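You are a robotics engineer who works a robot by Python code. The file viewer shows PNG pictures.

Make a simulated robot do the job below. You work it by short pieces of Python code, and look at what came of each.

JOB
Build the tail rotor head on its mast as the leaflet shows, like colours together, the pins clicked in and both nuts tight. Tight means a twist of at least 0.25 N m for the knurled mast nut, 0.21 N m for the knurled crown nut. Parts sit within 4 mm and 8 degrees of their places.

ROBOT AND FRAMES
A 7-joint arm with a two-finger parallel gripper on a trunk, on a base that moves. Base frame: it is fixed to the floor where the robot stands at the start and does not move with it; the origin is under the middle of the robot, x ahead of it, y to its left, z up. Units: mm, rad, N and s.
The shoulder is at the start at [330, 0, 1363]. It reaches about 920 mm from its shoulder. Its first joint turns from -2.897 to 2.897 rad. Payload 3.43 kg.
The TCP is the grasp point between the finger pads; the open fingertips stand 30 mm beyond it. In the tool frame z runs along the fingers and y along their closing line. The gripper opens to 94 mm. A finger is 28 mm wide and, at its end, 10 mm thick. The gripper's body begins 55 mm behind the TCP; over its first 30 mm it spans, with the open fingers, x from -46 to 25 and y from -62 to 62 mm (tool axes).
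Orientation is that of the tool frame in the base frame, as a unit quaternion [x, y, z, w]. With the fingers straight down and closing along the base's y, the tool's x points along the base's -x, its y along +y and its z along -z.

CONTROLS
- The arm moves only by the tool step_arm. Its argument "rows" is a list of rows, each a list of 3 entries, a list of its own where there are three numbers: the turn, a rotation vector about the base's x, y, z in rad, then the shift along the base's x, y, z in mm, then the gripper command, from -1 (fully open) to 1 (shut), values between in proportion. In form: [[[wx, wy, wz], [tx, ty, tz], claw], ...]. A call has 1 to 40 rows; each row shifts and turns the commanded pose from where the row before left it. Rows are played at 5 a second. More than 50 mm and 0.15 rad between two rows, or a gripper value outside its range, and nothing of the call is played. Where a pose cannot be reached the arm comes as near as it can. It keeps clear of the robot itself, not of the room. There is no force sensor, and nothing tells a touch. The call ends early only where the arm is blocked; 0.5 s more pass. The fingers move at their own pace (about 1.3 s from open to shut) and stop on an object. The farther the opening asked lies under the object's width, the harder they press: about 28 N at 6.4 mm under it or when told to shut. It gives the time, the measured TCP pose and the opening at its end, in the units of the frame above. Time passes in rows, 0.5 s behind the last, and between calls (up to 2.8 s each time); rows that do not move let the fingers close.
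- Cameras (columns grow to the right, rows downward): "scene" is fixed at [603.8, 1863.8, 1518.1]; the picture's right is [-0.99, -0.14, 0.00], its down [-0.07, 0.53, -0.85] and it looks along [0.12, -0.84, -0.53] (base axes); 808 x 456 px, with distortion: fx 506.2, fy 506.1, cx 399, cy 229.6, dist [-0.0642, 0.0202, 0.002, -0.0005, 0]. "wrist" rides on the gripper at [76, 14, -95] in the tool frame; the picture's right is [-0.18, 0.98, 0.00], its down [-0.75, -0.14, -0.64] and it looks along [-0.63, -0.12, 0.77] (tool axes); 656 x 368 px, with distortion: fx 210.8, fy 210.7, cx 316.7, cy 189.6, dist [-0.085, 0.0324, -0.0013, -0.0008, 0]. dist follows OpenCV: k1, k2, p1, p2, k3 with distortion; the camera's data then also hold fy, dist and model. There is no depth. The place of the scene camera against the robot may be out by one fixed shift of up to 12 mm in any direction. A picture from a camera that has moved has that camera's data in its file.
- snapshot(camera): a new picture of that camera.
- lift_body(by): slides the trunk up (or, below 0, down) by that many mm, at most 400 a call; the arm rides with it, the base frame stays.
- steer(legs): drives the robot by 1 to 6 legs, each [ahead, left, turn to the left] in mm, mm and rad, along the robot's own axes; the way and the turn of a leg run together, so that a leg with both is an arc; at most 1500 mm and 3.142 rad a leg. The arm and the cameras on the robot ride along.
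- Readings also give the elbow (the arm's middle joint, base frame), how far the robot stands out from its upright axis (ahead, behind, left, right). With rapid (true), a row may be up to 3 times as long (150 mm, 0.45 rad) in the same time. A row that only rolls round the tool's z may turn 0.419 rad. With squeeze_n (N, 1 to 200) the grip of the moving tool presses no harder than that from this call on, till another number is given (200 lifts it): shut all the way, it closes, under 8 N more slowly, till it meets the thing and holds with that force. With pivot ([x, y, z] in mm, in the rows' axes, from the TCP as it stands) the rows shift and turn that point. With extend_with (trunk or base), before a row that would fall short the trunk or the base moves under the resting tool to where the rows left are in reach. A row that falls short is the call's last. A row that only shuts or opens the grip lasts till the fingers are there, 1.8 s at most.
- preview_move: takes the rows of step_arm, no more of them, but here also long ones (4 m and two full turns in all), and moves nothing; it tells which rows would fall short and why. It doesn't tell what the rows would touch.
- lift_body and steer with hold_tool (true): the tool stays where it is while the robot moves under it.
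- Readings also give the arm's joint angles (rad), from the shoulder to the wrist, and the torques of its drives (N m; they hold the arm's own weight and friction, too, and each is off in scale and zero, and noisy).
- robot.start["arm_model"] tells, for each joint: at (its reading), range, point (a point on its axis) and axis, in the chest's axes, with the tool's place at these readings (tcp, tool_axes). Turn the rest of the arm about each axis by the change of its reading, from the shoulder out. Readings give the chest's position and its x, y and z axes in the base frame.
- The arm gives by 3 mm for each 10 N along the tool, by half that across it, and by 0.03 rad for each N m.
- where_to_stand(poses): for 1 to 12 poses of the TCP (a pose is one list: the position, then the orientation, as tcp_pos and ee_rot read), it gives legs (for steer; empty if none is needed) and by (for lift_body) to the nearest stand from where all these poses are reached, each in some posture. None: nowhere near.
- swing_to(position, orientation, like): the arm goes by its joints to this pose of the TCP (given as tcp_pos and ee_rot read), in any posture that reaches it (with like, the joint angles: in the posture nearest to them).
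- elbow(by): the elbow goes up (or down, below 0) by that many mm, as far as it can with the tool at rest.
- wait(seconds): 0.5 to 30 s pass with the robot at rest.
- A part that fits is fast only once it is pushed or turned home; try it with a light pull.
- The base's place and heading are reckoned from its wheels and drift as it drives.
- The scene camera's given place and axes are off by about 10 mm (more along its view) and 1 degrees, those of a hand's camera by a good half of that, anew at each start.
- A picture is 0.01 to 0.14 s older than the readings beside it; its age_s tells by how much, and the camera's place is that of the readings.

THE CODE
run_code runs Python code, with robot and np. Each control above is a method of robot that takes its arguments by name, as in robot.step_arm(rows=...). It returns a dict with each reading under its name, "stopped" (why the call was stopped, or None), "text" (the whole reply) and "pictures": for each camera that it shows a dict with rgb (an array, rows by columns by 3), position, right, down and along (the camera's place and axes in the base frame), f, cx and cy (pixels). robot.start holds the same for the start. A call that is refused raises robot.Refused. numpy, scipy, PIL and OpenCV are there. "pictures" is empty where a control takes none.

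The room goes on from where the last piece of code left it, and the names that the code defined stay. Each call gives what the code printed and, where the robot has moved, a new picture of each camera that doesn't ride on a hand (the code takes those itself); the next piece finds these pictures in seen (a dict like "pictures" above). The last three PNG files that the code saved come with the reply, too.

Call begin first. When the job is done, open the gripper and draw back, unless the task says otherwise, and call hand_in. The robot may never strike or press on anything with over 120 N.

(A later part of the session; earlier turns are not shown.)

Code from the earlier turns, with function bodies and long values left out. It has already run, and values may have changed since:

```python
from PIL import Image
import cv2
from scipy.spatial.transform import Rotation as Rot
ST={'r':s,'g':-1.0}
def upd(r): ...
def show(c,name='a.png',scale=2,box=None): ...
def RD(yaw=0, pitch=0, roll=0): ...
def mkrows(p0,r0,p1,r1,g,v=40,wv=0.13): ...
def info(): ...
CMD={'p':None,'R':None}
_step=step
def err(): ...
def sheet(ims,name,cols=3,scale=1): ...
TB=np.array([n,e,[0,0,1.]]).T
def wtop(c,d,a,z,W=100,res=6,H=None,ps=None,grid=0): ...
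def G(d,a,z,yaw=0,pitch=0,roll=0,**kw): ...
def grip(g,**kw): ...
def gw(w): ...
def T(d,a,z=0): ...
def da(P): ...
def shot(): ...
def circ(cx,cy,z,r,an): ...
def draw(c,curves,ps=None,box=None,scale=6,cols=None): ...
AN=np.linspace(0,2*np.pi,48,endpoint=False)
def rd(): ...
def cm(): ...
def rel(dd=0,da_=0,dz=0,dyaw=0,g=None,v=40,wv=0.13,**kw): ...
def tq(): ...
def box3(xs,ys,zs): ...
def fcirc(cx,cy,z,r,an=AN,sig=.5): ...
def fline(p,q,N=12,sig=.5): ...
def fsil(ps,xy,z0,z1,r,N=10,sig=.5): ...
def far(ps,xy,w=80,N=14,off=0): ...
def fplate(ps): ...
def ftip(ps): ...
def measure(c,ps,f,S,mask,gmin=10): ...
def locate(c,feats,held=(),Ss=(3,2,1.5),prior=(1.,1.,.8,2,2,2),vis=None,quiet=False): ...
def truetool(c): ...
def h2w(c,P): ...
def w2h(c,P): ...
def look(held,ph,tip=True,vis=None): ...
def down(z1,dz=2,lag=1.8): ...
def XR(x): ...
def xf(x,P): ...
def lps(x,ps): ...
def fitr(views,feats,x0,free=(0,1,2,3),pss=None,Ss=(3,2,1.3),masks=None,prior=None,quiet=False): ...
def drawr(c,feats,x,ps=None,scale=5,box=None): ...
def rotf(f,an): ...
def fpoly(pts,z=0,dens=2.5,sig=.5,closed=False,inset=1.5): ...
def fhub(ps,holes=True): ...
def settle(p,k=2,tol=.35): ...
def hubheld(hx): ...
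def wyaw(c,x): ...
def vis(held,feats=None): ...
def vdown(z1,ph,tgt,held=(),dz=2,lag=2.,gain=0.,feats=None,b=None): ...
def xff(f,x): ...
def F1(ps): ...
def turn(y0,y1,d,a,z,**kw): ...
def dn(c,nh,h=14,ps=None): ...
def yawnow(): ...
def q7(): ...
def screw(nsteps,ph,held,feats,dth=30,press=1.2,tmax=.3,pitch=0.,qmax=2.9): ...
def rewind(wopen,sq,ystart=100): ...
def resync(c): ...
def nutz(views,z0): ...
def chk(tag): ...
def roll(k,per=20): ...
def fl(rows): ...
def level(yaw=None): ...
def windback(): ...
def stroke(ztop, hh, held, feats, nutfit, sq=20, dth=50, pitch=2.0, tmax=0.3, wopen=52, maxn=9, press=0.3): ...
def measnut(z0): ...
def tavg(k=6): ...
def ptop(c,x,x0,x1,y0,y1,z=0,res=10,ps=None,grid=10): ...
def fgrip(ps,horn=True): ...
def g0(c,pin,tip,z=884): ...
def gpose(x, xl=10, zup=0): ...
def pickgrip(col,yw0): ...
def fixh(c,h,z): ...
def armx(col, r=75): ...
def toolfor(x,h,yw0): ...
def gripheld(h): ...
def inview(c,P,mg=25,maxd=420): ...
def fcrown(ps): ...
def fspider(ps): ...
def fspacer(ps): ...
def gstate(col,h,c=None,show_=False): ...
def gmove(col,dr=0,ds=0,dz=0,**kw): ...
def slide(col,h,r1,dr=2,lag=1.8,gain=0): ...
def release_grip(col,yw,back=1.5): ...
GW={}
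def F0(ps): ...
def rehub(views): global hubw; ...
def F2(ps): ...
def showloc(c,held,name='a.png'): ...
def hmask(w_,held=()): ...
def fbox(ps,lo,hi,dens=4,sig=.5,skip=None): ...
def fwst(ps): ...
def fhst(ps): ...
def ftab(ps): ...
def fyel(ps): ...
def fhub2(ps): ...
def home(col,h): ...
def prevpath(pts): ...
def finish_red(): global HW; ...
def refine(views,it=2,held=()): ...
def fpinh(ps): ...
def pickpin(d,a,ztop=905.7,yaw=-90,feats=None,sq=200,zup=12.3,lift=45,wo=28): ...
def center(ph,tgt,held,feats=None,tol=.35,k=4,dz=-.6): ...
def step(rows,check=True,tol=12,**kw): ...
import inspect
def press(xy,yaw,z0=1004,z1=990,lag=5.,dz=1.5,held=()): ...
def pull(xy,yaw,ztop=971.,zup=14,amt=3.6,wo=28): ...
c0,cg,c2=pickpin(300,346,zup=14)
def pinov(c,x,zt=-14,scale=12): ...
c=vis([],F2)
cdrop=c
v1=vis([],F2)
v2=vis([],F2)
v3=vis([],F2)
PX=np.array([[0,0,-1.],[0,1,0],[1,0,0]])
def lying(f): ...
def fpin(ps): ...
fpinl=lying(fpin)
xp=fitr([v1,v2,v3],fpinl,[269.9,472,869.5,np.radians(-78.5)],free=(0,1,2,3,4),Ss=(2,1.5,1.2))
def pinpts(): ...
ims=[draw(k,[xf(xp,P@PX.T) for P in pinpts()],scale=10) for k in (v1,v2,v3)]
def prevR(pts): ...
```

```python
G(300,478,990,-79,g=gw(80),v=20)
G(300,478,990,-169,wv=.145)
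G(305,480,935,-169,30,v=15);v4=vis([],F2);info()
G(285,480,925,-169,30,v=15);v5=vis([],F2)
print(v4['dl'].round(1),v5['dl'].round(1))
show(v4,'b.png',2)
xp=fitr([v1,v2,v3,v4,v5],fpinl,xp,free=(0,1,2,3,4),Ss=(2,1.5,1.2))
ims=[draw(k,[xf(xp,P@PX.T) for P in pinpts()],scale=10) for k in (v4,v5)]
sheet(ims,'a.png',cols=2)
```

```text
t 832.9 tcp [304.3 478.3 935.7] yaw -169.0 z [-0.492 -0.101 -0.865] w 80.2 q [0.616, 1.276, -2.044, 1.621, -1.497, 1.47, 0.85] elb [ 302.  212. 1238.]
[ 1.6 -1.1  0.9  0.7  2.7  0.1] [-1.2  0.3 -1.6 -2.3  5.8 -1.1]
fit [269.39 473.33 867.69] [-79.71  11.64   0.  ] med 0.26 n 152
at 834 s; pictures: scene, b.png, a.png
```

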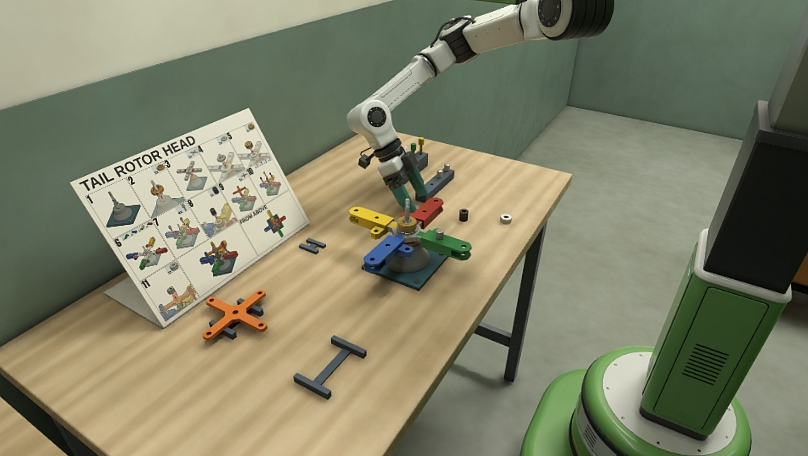

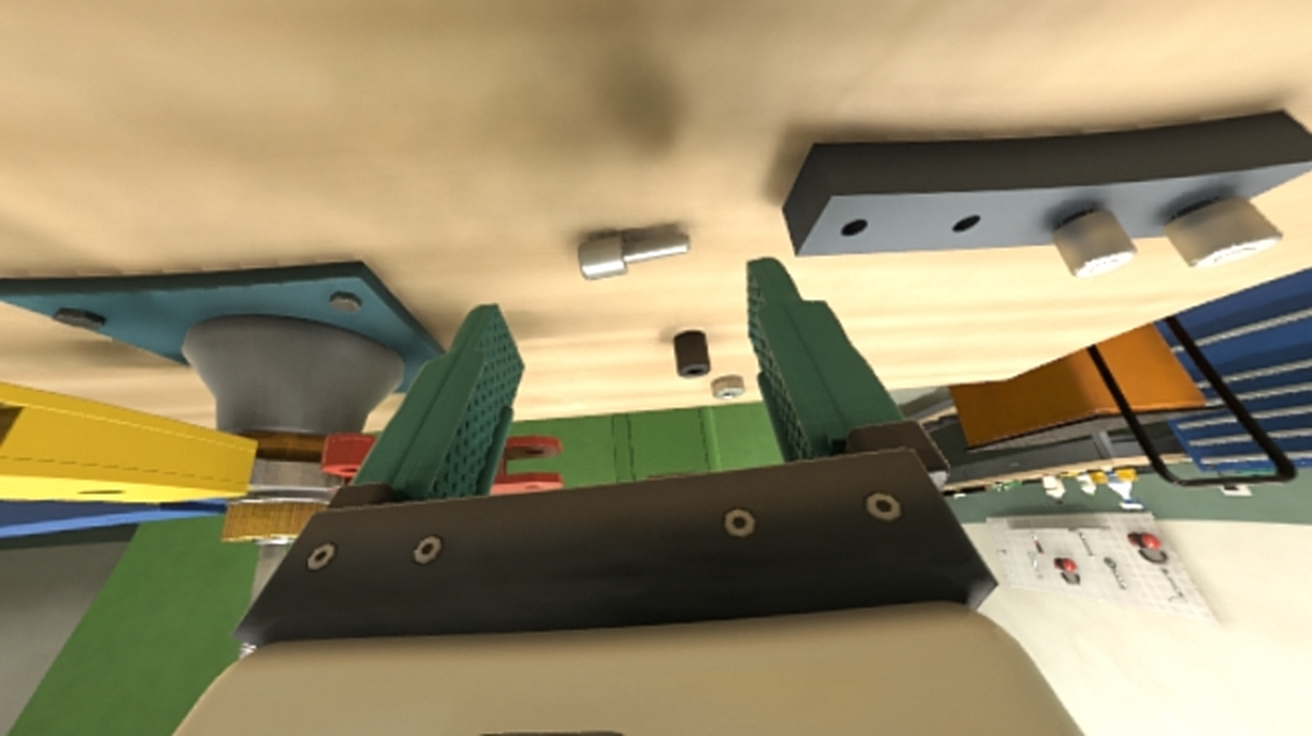

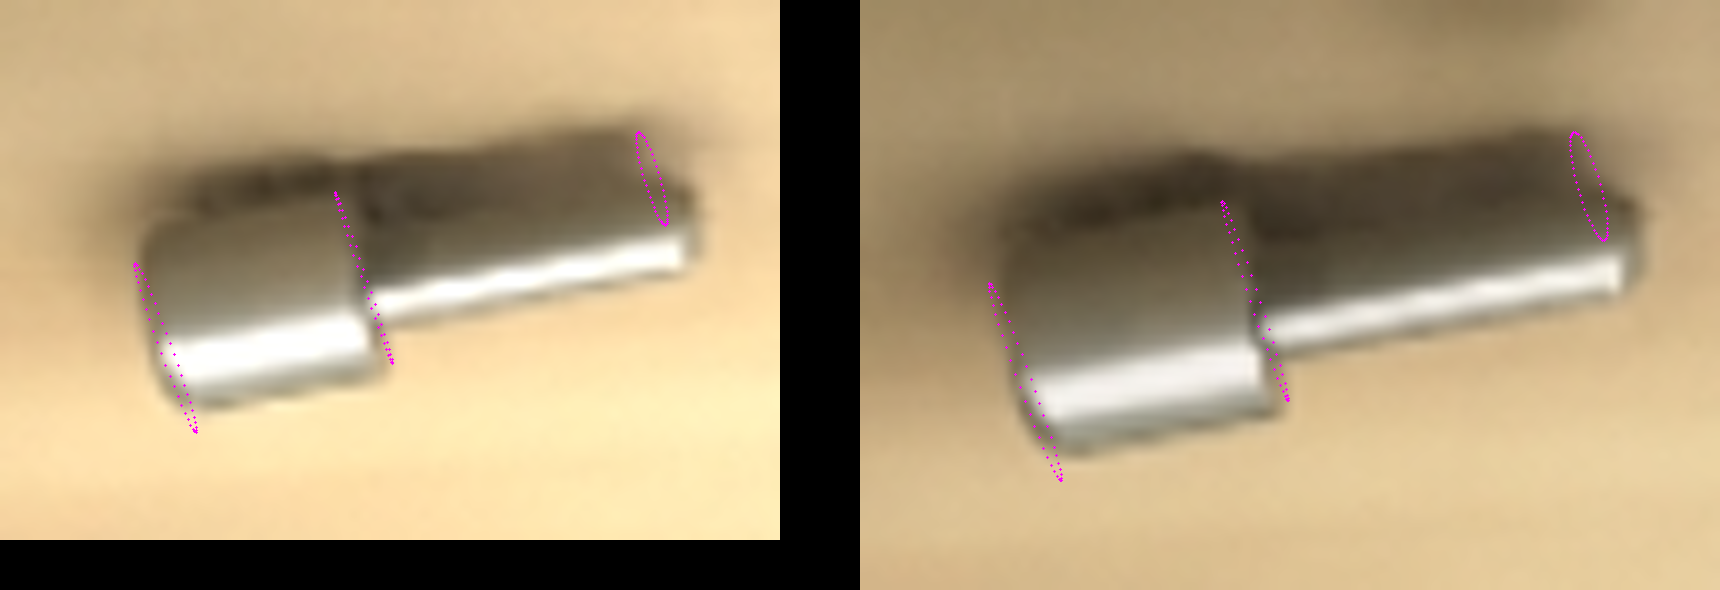

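```python
def pinpts(): return [circ(0,0,18,7.5,AN),circ(0,0,0,7.5,AN),circ(0,0,-30,4,AN)]
def fpin2(ps):
    o=fsil(ps,(0,0),2,16,7.5,8,.4)+fsil(ps,(0,0),-26,-4,4,10,.4)
    o=[k for k in o if k['P'][0,0]>-.8]   # drop the side next to the table (local +x is up when lying)
    return o+[fcirc(0,0,17.8,7.3,far(ps,(0,0),70,10)+np.pi,.5)]
xq=fitr([v1,v2,v3,v4,v5],lying(fpin2),[269.5,473.3,869.5,np.radians(-79)],free=(0,1,2,3,4),Ss=(1.5,1.2))
xfl=np.array([269.5,473.3,869.5,np.radians(-79),0,0])
ims=[draw(k,[xf(x,P@PX.T) for P in pinpts()],scale=8) for x in (xq,xfl) for k in (v2,v4,v5)]
sheet(ims,'a.png',cols=3)
```

```text
fit [269.55 472.98 869.03] [-77.35   0.38   0.  ] med 0.24 n 109
at 834 s; pictures: none, as the robot has not moved
```

View a.png

```text
The path a.png is not an absolute path, it should start with `/`. Maybe you meant /a.png?
```

```python
import os;print(os.getcwd())
sheet(ims,'d.png',cols=3)
```

```text
/workdir/runs/start0
at 834 s; pictures: none, as the robot has not moved
```

```python
print([i.shape for i in ims]);print([(f,os.path.getsize(f)) for f in os.listdir('.') if f.endswith('.png')][:20]);print(Image.open('d.png').size)
```

```text
[(632, 392, 3), (392, 664, 3), (416, 736, 3), (632, 384, 3), (384, 656, 3), (416, 744, 3)]
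[('a.png', 795432), ('c.png', 237948), ('d.png', 795432), ('b.png', 739973)]
(2232, 1264)
at 834 s; pictures: none, as the robot has not moved
```

View /workdir/runs/start0/d.png

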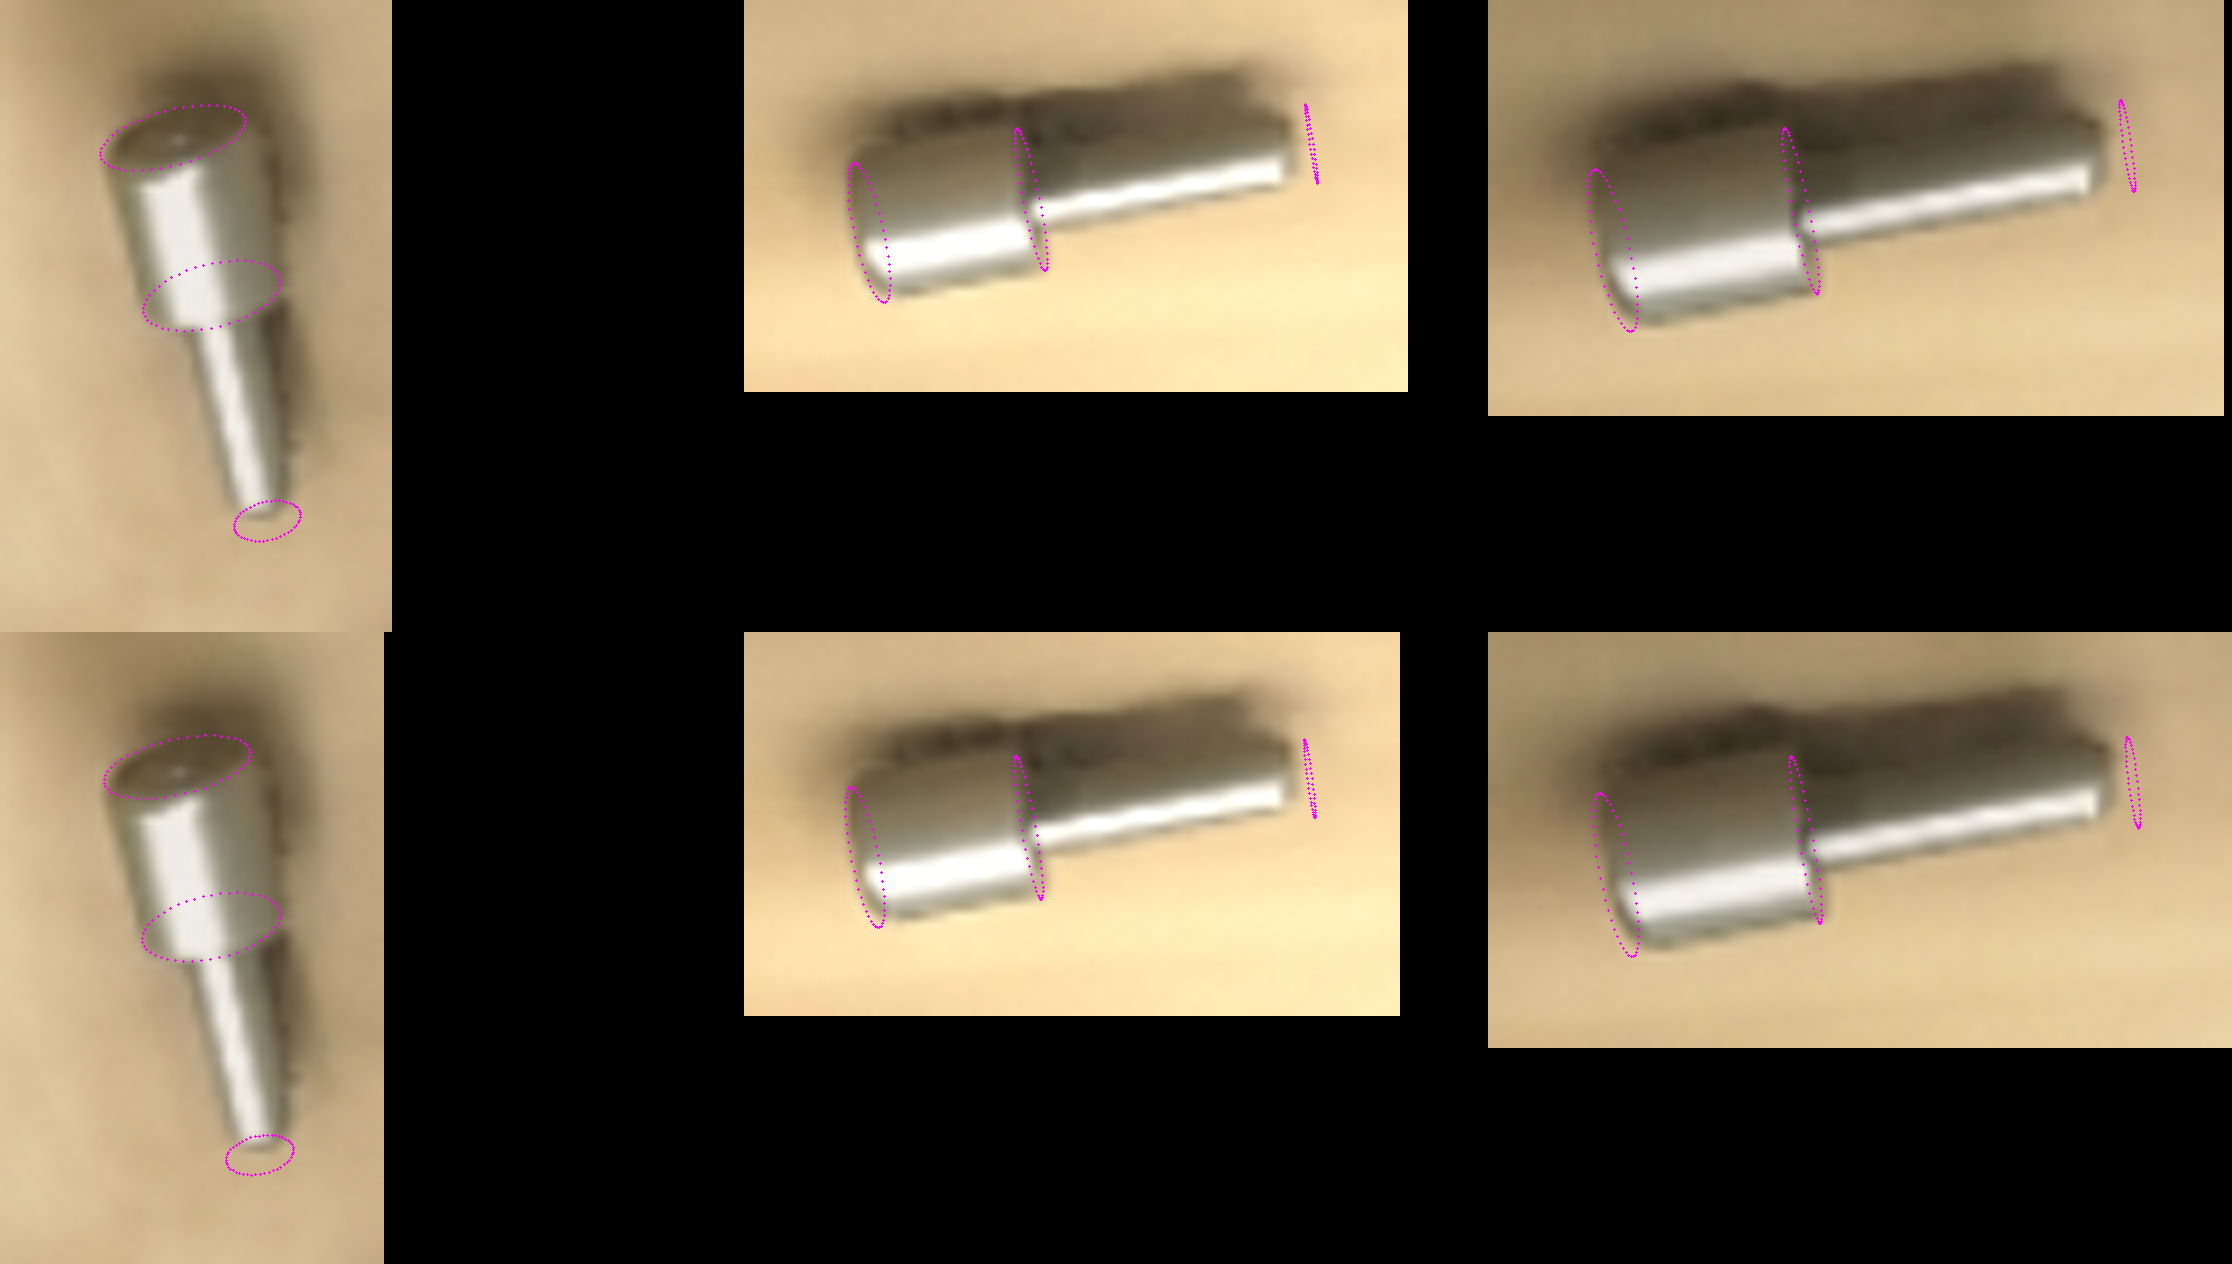

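```python
AM=robot.start['arm_model'];print(AM)
G(300,478,1010,-169,0,g=gw(30),v=20)
G(280,470,1040,-85,0,wv=.145)
G(230,500,1050,-85,-45,wv=.12);info()
G(205,520,1050,-85,-90,wv=.12);info()
c=vis([],F2);show(c,'a.png',2);print(c['dl'].round(1))
```

```text
{'at': [-1.11806, 1.41581, -1.4392, 1.86471, -1.68267, 1.74044, -0.1789], 'range': [[-2.86234, 2.86234], [-1.15192, 2.16421], [-2.56563, 2.56563], [0.03491, 2.56563], [-2.86234, 2.86234], [-2.00713, 2.00713], [-3.00197, 3.00197]], 'point': [[-0.1, -0.2, 100.2], [-0.1, -0.2, 0.2], [48.0, 98.7, -16.9], [127.1, 346.4, -52.1], [30.9, 401.6, -38.4], [-197.6, 377.2, -0.7], [-197.6, 377.2, -70.7]], 'axis': [[0.0001, 0.0002, -1.0], [0.8993, -0.4374, 0.0], [0.4322, 0.8885, -0.1541], [0.1848, 0.08, 0.9795], [-0.97, 0.1751, 0.1687], [-0.1777, -0.9841, -0.0002], [0.0002, 0.0001, -1.0]], 'slides': [False, False, False, False, False, False, False], 'tcp': [-197.5, 377.2, -205.7], 'tool_axes': [[-1.0, -0.0003, -0.0002], [-0.0003, 1.0, 0.0001], [0.0002, 0.0001, -1.0]]}
t 839.6 tcp [ 229.6  500.7 1051.5] yaw -84.8 z [-0.065  0.703 -0.708] w 30.3 q [1.251, 1.4, -2.159, 2.3, -1.531, 0.63, -0.836] elb [ 139.   53. 1278.]
t 841.4 tcp [ 204.1  520.  1048.8] yaw 39.9 z [-0.08   0.997  0.003] w 30.3 q [1.829, 0.866, -2.475, 2.04, -0.888, 0.965, -1.874] elb [ -46.  126. 1096.]
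[ 0.7  0.4  1.7  0.2  1.4 -0.4]
at 841 s; pictures: scene, a.png
```

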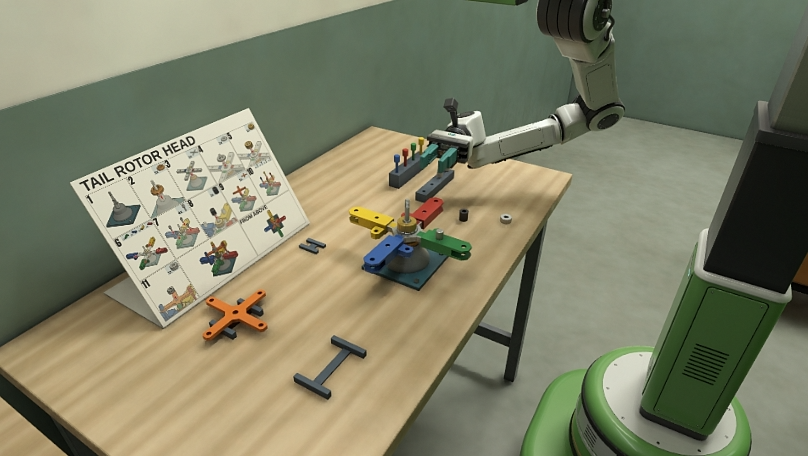

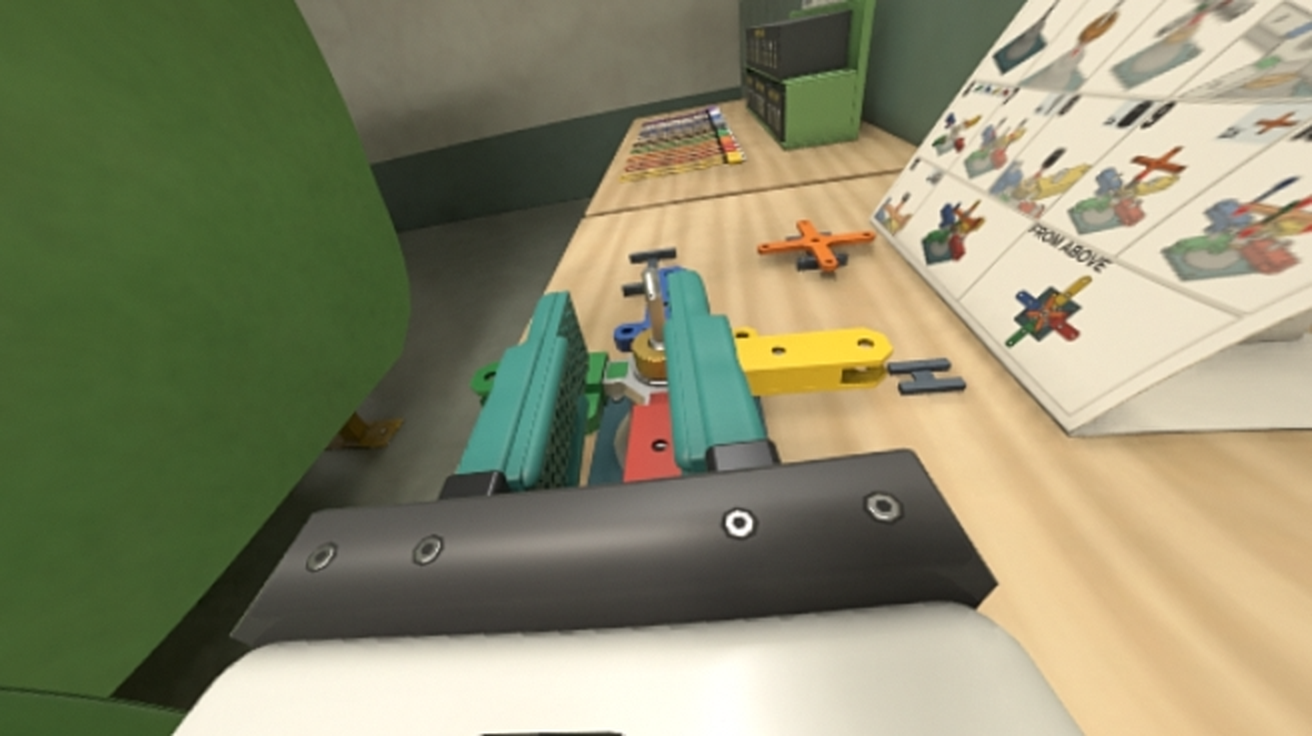

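```python
def joints(q=None):
    r=ST['r'];q=np.array(r['joint angles'] if q is None else q);Rr=Rot.identity();t=np.zeros(3);P=[];A=[]
    for i in range(7):
        p=Rr.apply(AM['point'][i])+t;a=Rr.apply(AM['axis'][i]);P.append(p);A.append(a)
        Q=Rot.from_rotvec(a*(q[i]-AM['at'][i]));Rr=Q*Rr;t=Q.apply(t-p)+p
    P.append(Rr.apply(AM['tcp'])+t)
    return np.array(P),np.array(A)
print([k for k in ST['r'].keys()])
sc=robot.snapshot(camera='scene')['pictures']['scene'];print({k:v for k,v in sc.items() if k!='rgb'})
show(sc,'a.png',6,box=[390,70,650,230])
```

```text
['stopped', 'text', 'time_s', 'tcp_pos', 'ee_rot', 'width', 'joint angles', 'joint torques', 'elbow', "joints allow a turn about the tool's z of", 'trunk travel left (down, up)', 'robot x, y, heading', 'stands out', 'chest position', 'chest axes', 'pictures']
{'position': array([ 603.8, 1863.7, 1518.1]), 'right': array([-0.99, -0.14,  0.  ]), 'down': array([-0.075,  0.526, -0.847]), 'along': array([ 0.119, -0.839, -0.531]), 'f': 506.2, 'cx': 399.0, 'cy': 229.6, 'fy': 506.1, 'dist': array([-0.064,  0.02 ,  0.002, -0.001,  0.   ]), 'model': 'radial', 'age_s': 0.044}
at 841 s; pictures: a.png
```

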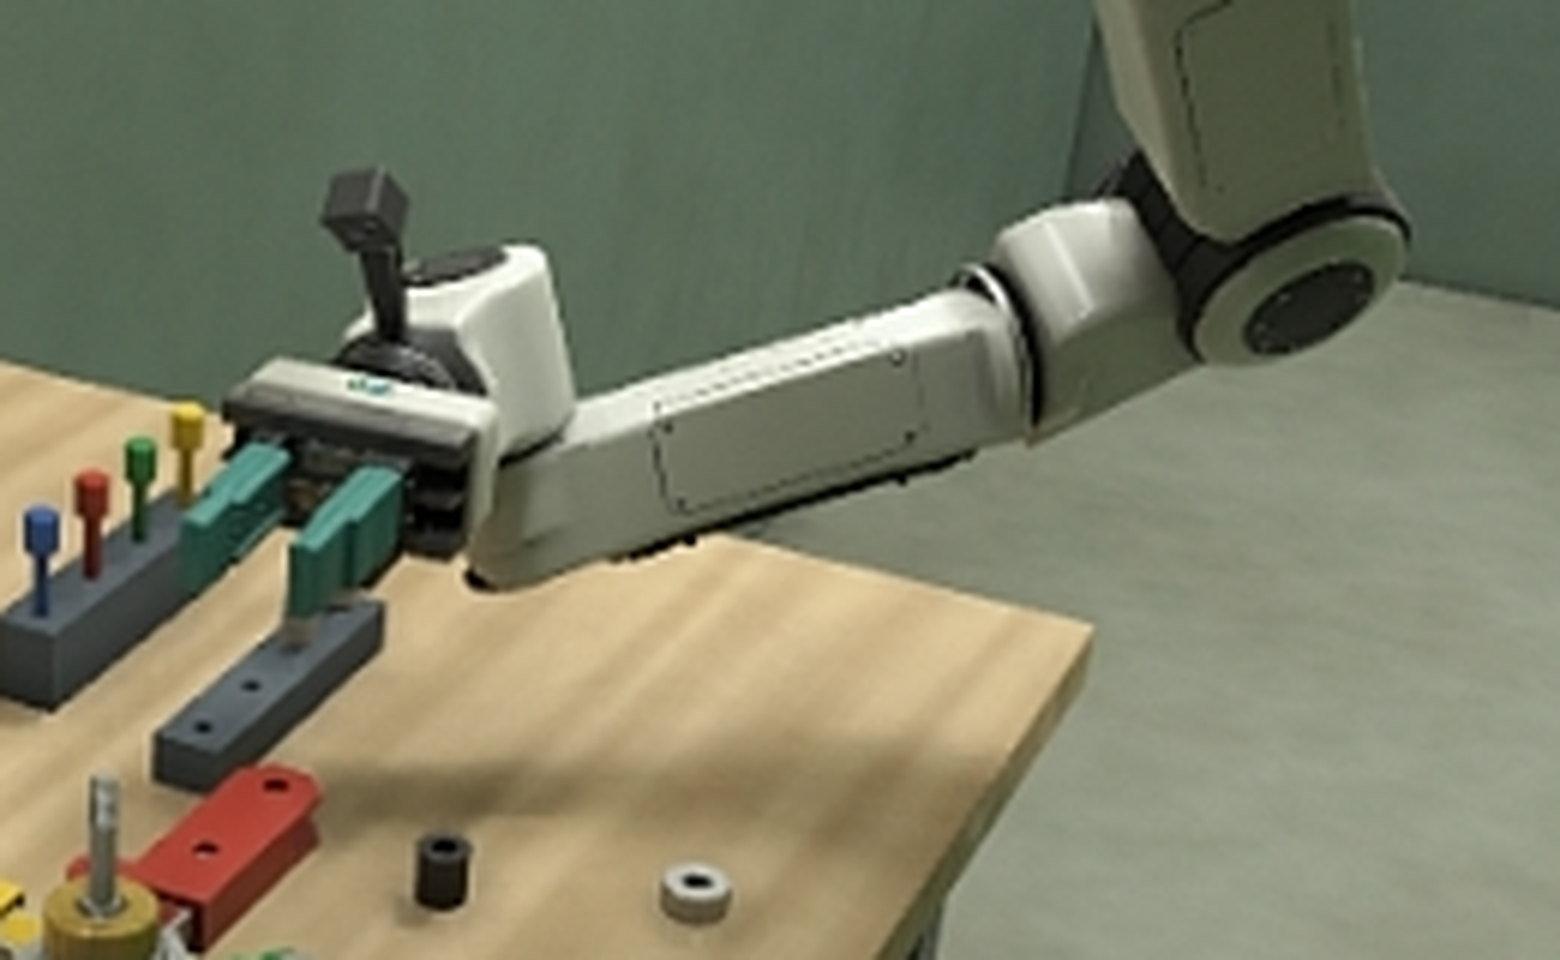

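```python
r=upd(robot.elbow(by=200));print(r['text'][:600]);info();err()
def jw():
    P,A=joints();r=ST['r'];C=np.array(r['chest axes']).reshape(3,3);o=np.array(r['chest position'])
    return np.array([da(o+p@C) for p in P]),np.array([(a@C)@TB for a in A])
P,A=jw();print(P.round(),A.round(2))
```

```text
time_s: 842.3
tcp_pos: [672.0, 866.3, 1049.0]
ee_rot: [0.568, 0.421, 0.57, -0.419]
width: 30.3
joint angles: [1.621, 1.037, -2.55, 2.084, -0.6, 0.771, -2.14]
joint torques: [1.58, 8.31, 6.24, 8.87, 0.41, 0.71, 0.0]
elbow: [321.0, 538.7, 1148.9]
out of reach, approached as far as the arm can: row 1
trunk travel left (down, up): [-558.0, 52.0]
robot x, y, heading: [125.8, 944.2, -0.388]
stands out: [604.0, 450.0, 313.0, 386.0]
chest position: [431.9, 819.8, 1363.3]
chest axes: [[0.9262, -0.377, -0.0002], [0.377, 0.9262, 0.0001], [0.0001, -0.0001, 1.0]]
t 842.3 tcp [ 204.   519.8 1049. ] yaw 13.6 z [-0.088  0.996  0.001] w 30.3 q [1.621, 1.037, -2.55, 2.084, -0.6, 0.771, -2.14] elb [   3.   84. 1149.]
read-cmd [-1.  -0.2 -1. ] [-0.05 -0.22  0.05]
[[  -1.  386. 1464.]
 [  -1.  386. 1364.]
 [  -6.  290. 1307.]
 [   5.   82. 1148.]
 [  69.  142. 1079.]
 [ 221.  316. 1050.]
 [ 215.  386. 1050.]
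 [ 204.  520. 1050.]] [[-0.    0.   -1.  ]
 [-1.    0.05  0.  ]
 [-0.04 -0.86 -0.51]
 [ 0.81 -0.32  0.48]
 [ 0.52  0.77 -0.37]
 [ 0.53  0.05  0.84]
 [-0.09  1.    0.  ]]
at 842 s; pictures: scene
```

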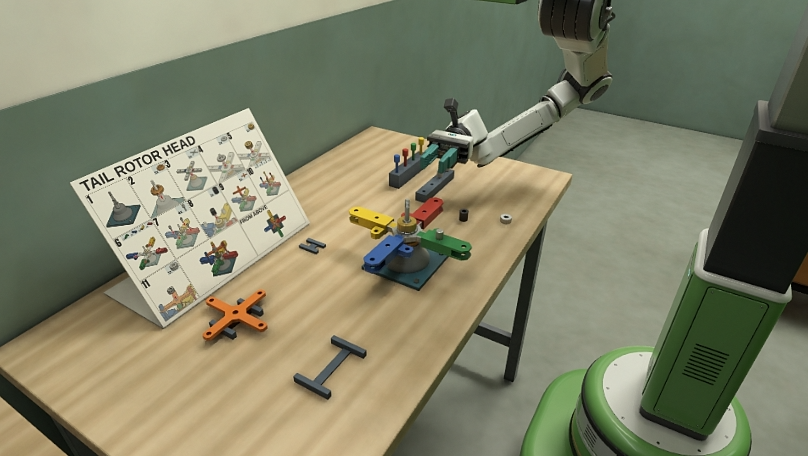

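```python
G(230,500,1050,-85,-45,wv=.12)
G(280,470,1040,-79,0,wv=.12);info()
u=np.array([np.cos(np.radians(-79)),np.sin(np.radians(-79))]);hc=np.array([269.5,473.3])-9*u
G(*hc,960,-79,g=gw(34),v=20)
G(*hc,915,-79,v=10);c=vis([],F2);p=truetool(c)[1];print(p-cm(),c['dl'].round(1))
x=fitr([c],lying(fpin2),xfl,free=(0,1,3),Ss=(1.5,1.2))
show(c,'a.png',2);info()
```

```text
t 846.5 tcp [ 278.6  468.6 1040.2] yaw -79.0 z [ 0.002  0.004 -1.   ] w 30.3 q [0.513, 1.951, -2.265, 2.241, -1.682, 0.798, -0.127] elb [ 323.  239. 1479.]
[-0.62   1.395  0.947] [ 0.1 -1.  -0.5 -0.4 -0.9  1.4]
fit [270.07 473.7  869.5 ] [-79.37   0.     0.  ] med 0.18 n 26
t 849.1 tcp [265.8 484.5 915. ] yaw -79.0 z [ 0.001  0.002 -1.   ] w 33.4 q [0.468, 1.564, -2.351, 2.061, -2.016, 0.902, -0.009] elb [ 341.  242. 1338.]
at 849 s; pictures: scene, a.png
```

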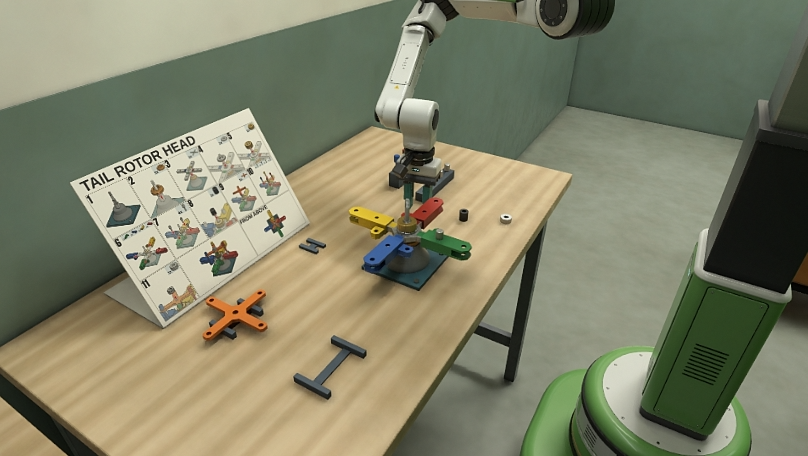

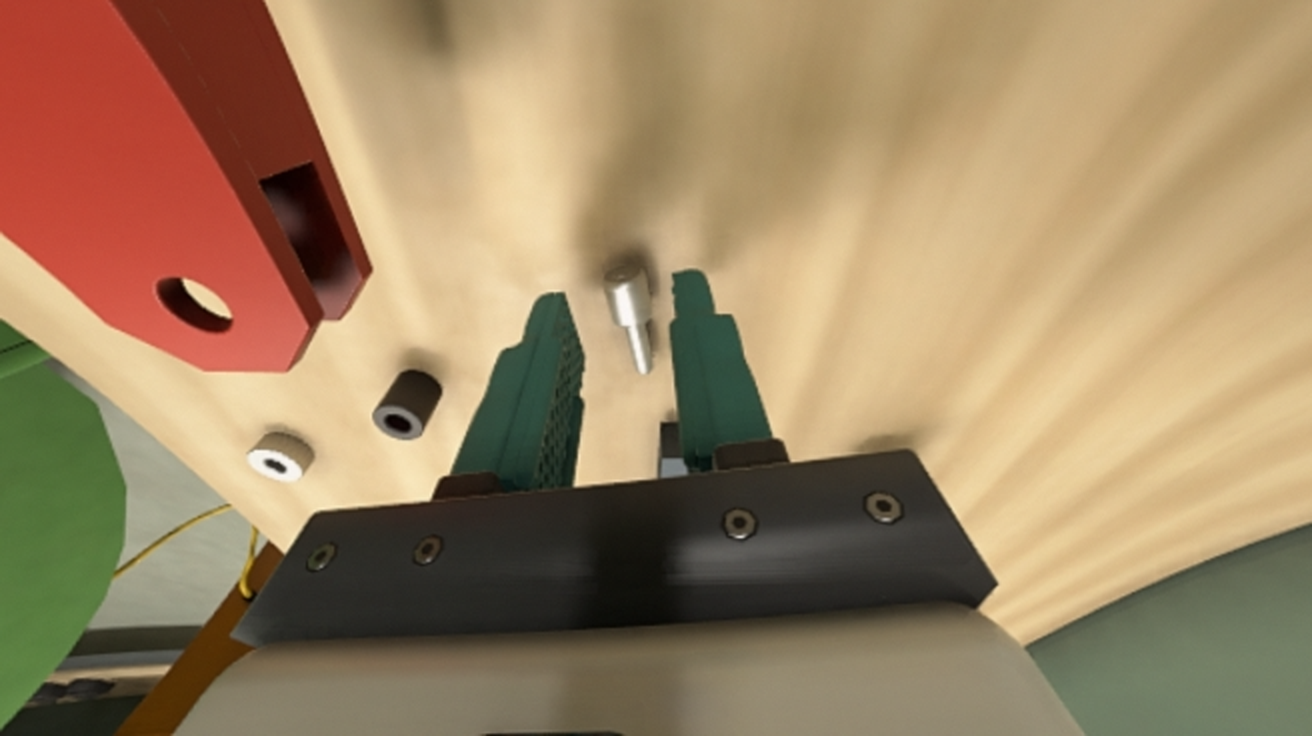

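```python
rel(.7,-1.,0)
rel(dz=898-cm()[2],v=6);rel(dz=891.3-cm()[2],v=3);c=vis([],F2);print(truetool(c)[1],rd())
print('w',grip(1,squeeze_n=15));cg=shot()
rel(dz=14,v=4);c2=shot();print(ST['r']['width'])
G(340,490,905,-79,v=12);print(ST['r']['width'])
G(410,505,905,0,v=12,wv=.1);print(ST['r']['width']);c3=shot()
sheet([cg,c2,c3],'a.png',cols=2,scale=1.3);info()
```

```text
[268.391 481.382 890.909] [267.638 480.242 891.5  ]
w 14.8
14.8
14.8
14.8
t 859.4 tcp [411.2 505.9 905.2] yaw -0.2 z [-0.     0.002 -1.   ] w 14.8 q [0.442, 1.52, -2.239, 1.606, -1.662, 0.906, -1.923] elb [ 347.  258. 1318.]
at 859 s; pictures: scene, a.png
```

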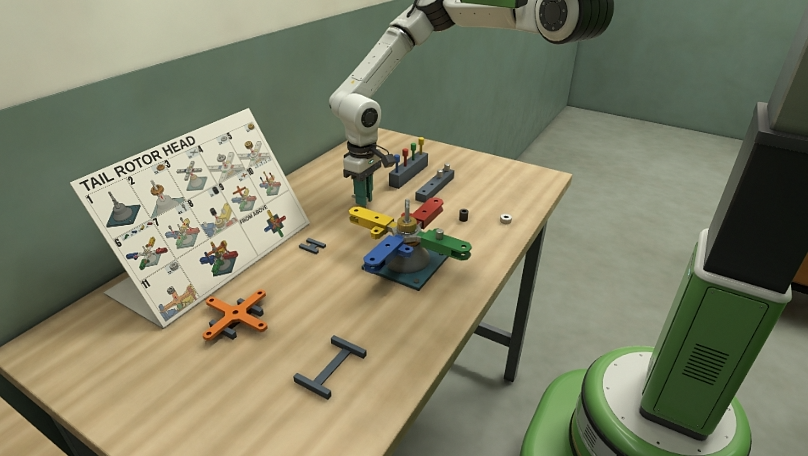

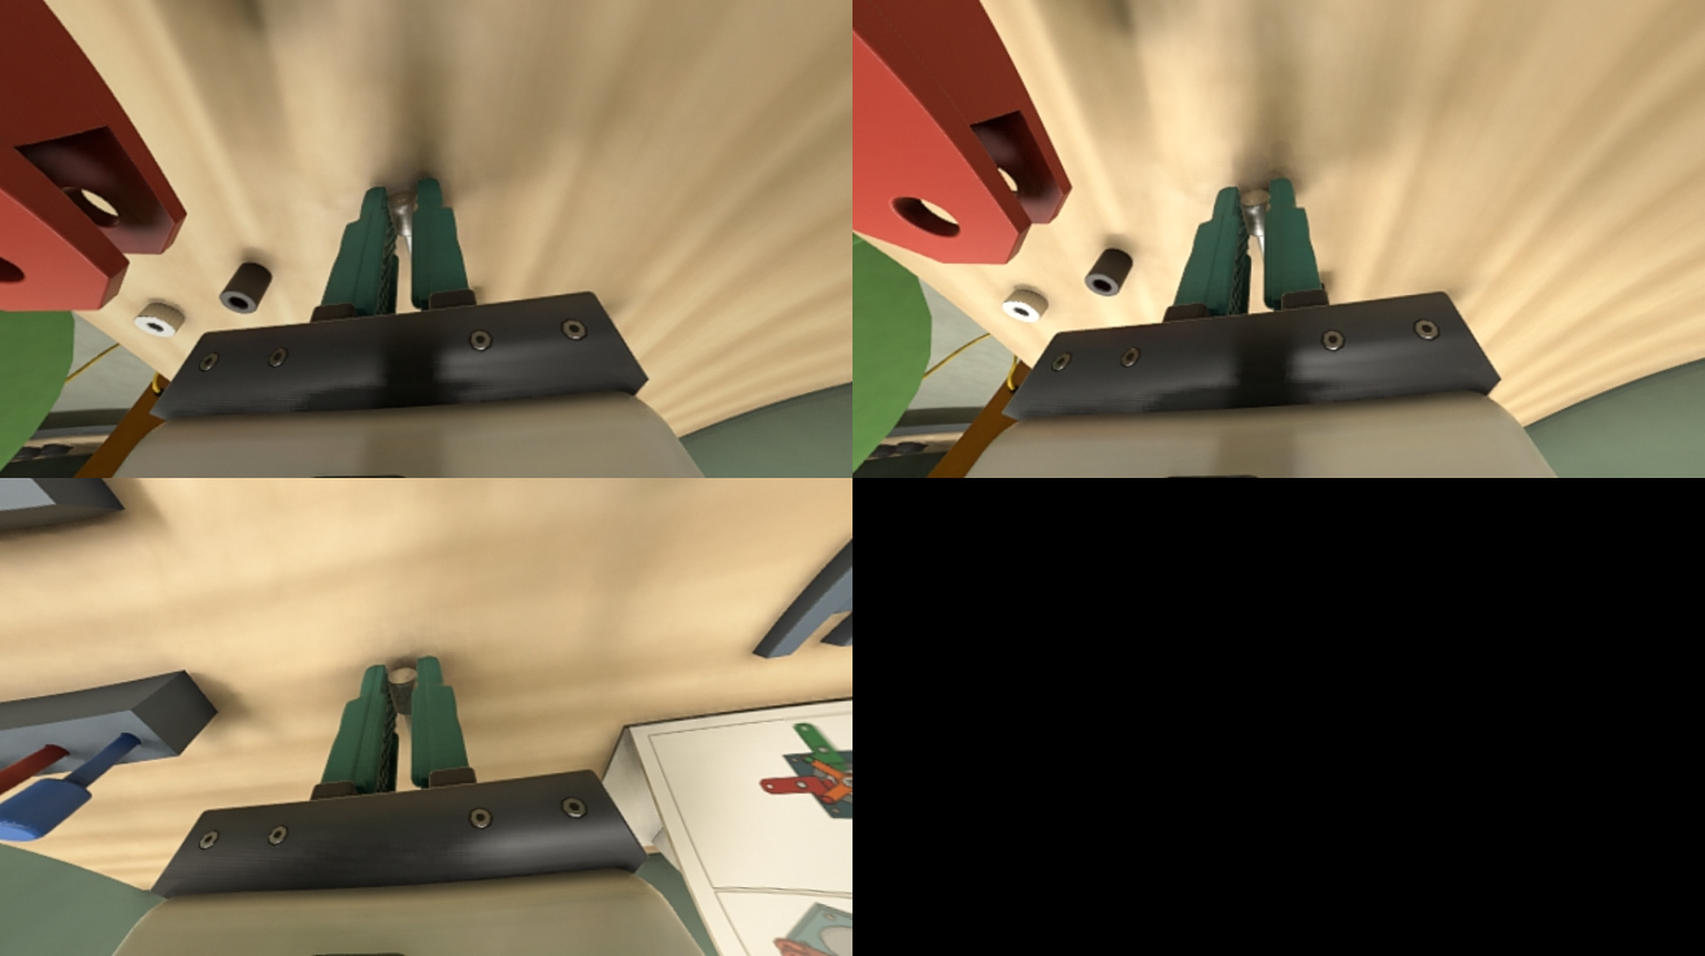

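```python
G(410,505,896,0,v=4);G(410,505,891.2,0,v=2);print(rd());grip(gw(32));
G(407,505,905,0,v=6);G(406,505,905,0,18,wv=.08);c=shot()
def inh(c,x0,free=(0,1,3),f=None):
    return fitr([c],f or lying(fpin2),x0,free=free,Ss=(2,1.5,1.2))
xl=inh(c,[419,505,869.5,0])
Image.fromarray(draw(c,[xf(xl,P@PX.T) for P in pinpts()],scale=10)).save('b.png');show(c,'a.png',2);info()
```

```text
[410.058 504.914 890.6  ]
fit [419.44 506.36 869.5 ] [0.93 0.   0.  ] med 0.17 n 31
t 864.3 tcp [404.3 505.3 905.2] yaw -0.2 z [ 0.307  0.003 -0.952] w 31.9 q [0.41, 1.56, -2.267, 1.834, -2.194, 0.922, -1.388] elb [ 349.  268. 1330.]
at 864 s; pictures: scene, b.png, a.png
```

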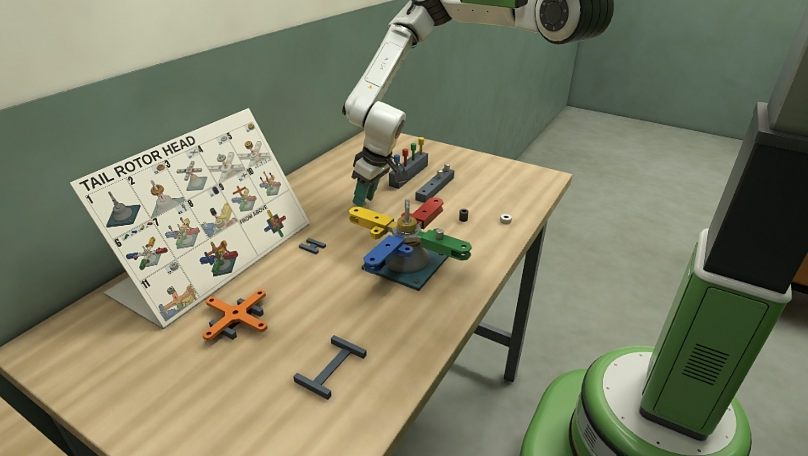

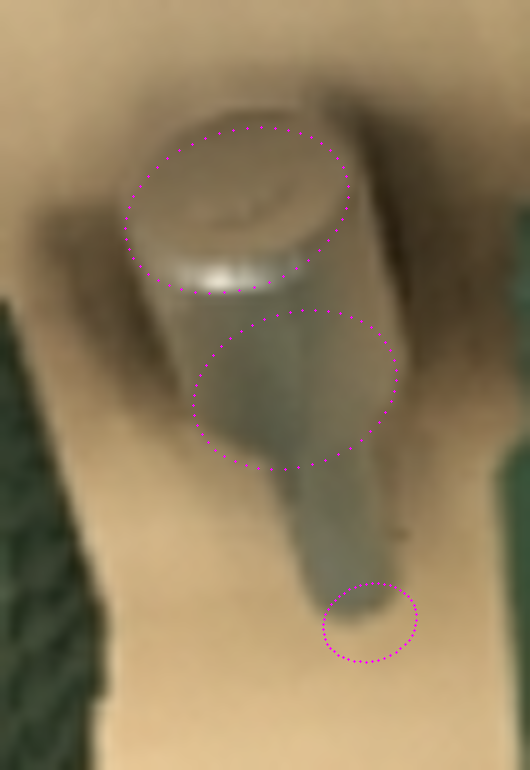

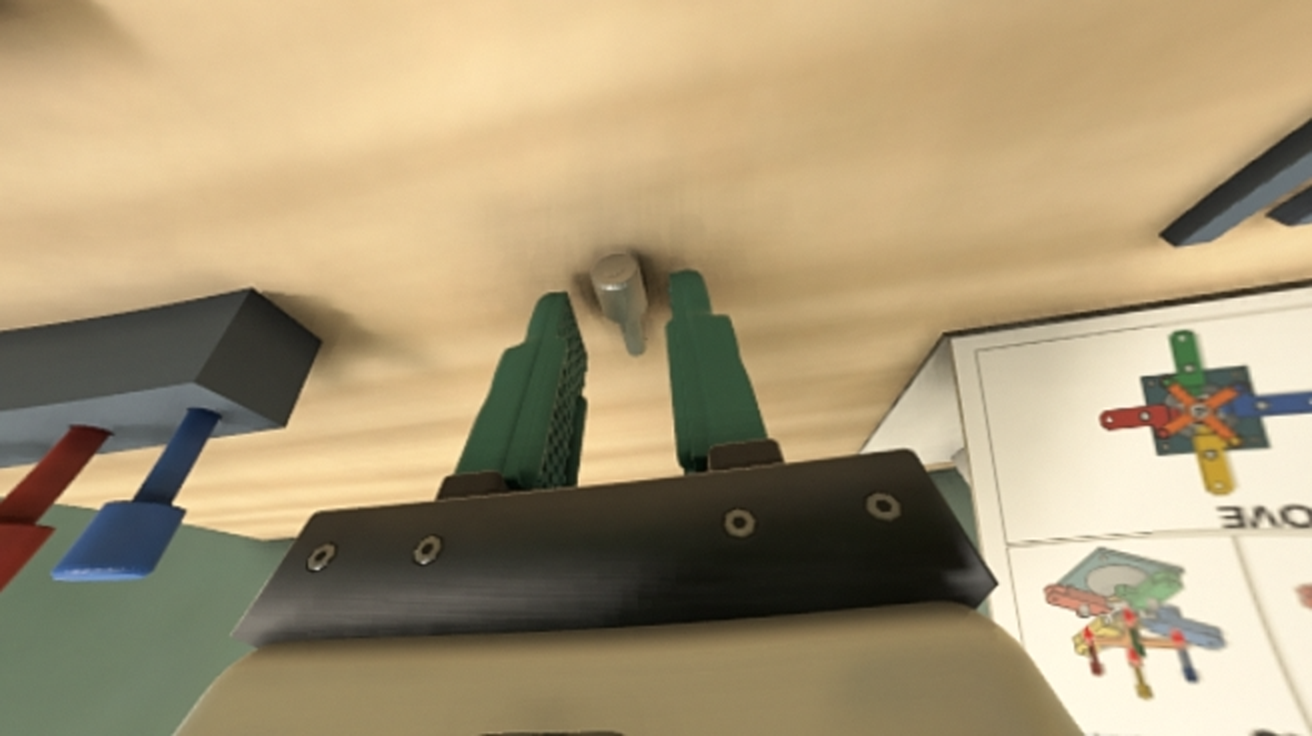

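```python
rel(2.,.8,0);rel(dz=897-cm()[2],v=4)
def fp(c):
    x=fitr([c],lying(fpin2),[418.8,506.3,869.5,0],free=(0,1),Ss=(2,1.5,1.2),quiet=True);return w2h(c,x[:3])
for i in range(6):
    rel(dz=-1);c=shot();print(cm().round(1),rd().round(1),fp(c).round(2),tq()[:6])
```

```text
[408.1 505.9 896. ] [408.1 506.3 896.6] [  2.25  -1.73 -28.51] [ 0.78 17.18  8.69  2.78  0.47  0.15]
[408.1 505.9 895. ] [407.  505.1 893.9] [  3.88  -1.44 -28.5 ] [ 0.1  17.22  8.96  2.69  0.58  0.14]
[408.1 505.9 894. ] [407.8 505.9 892.6] [  4.77   0.09 -26.34] [ 0.25 17.52  8.92  2.19  0.49  0.13]
[408.1 505.9 893. ] [407.8 505.9 892.7] [  4.36  -0.92 -26.33] [ 0.54 18.04  9.04  2.35  0.56  0.13]
[408.1 505.9 892. ] [408.  505.9 892.5] [  4.04  -1.07 -25.97] [ 0.61 16.2   8.68  2.37  0.78  0.25]
[408.1 505.9 891. ] [408.1 506.1 892.4] [  3.94  -1.08 -25.92] [ 0.28 15.83  8.28  1.76  0.67  0.06]
at 869 s; pictures: scene
```

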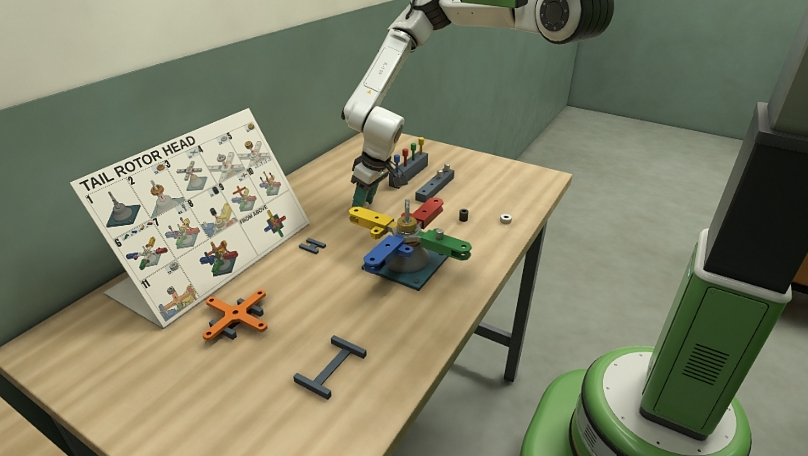

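```python
rel(dz=3.5);rel(0,-.8,0);rel(dz=-1.2);cb=shot();print(cm(),rd(),fp(cb))
print('w',grip(1,squeeze_n=15));cg=shot();print(rd())
rel(dz=15,v=3);c2=shot();print(ST['r']['width'])
ims=[cv2.resize(k['rgb'][120:210,285:340],None,fx=10,fy=10,interpolation=cv2.INTER_CUBIC) for k in (cb,cg,c2)]
Image.fromarray(np.hstack(ims)).save('a.png')
```

```text
[408.054 505.101 893.279] [407.763 503.655 892.4  ] [  2.886   0.407 -25.06 ]
w 14.7
[407.389 504.043 892.6  ]
14.7
at 874 s; pictures: scene, a.png
```

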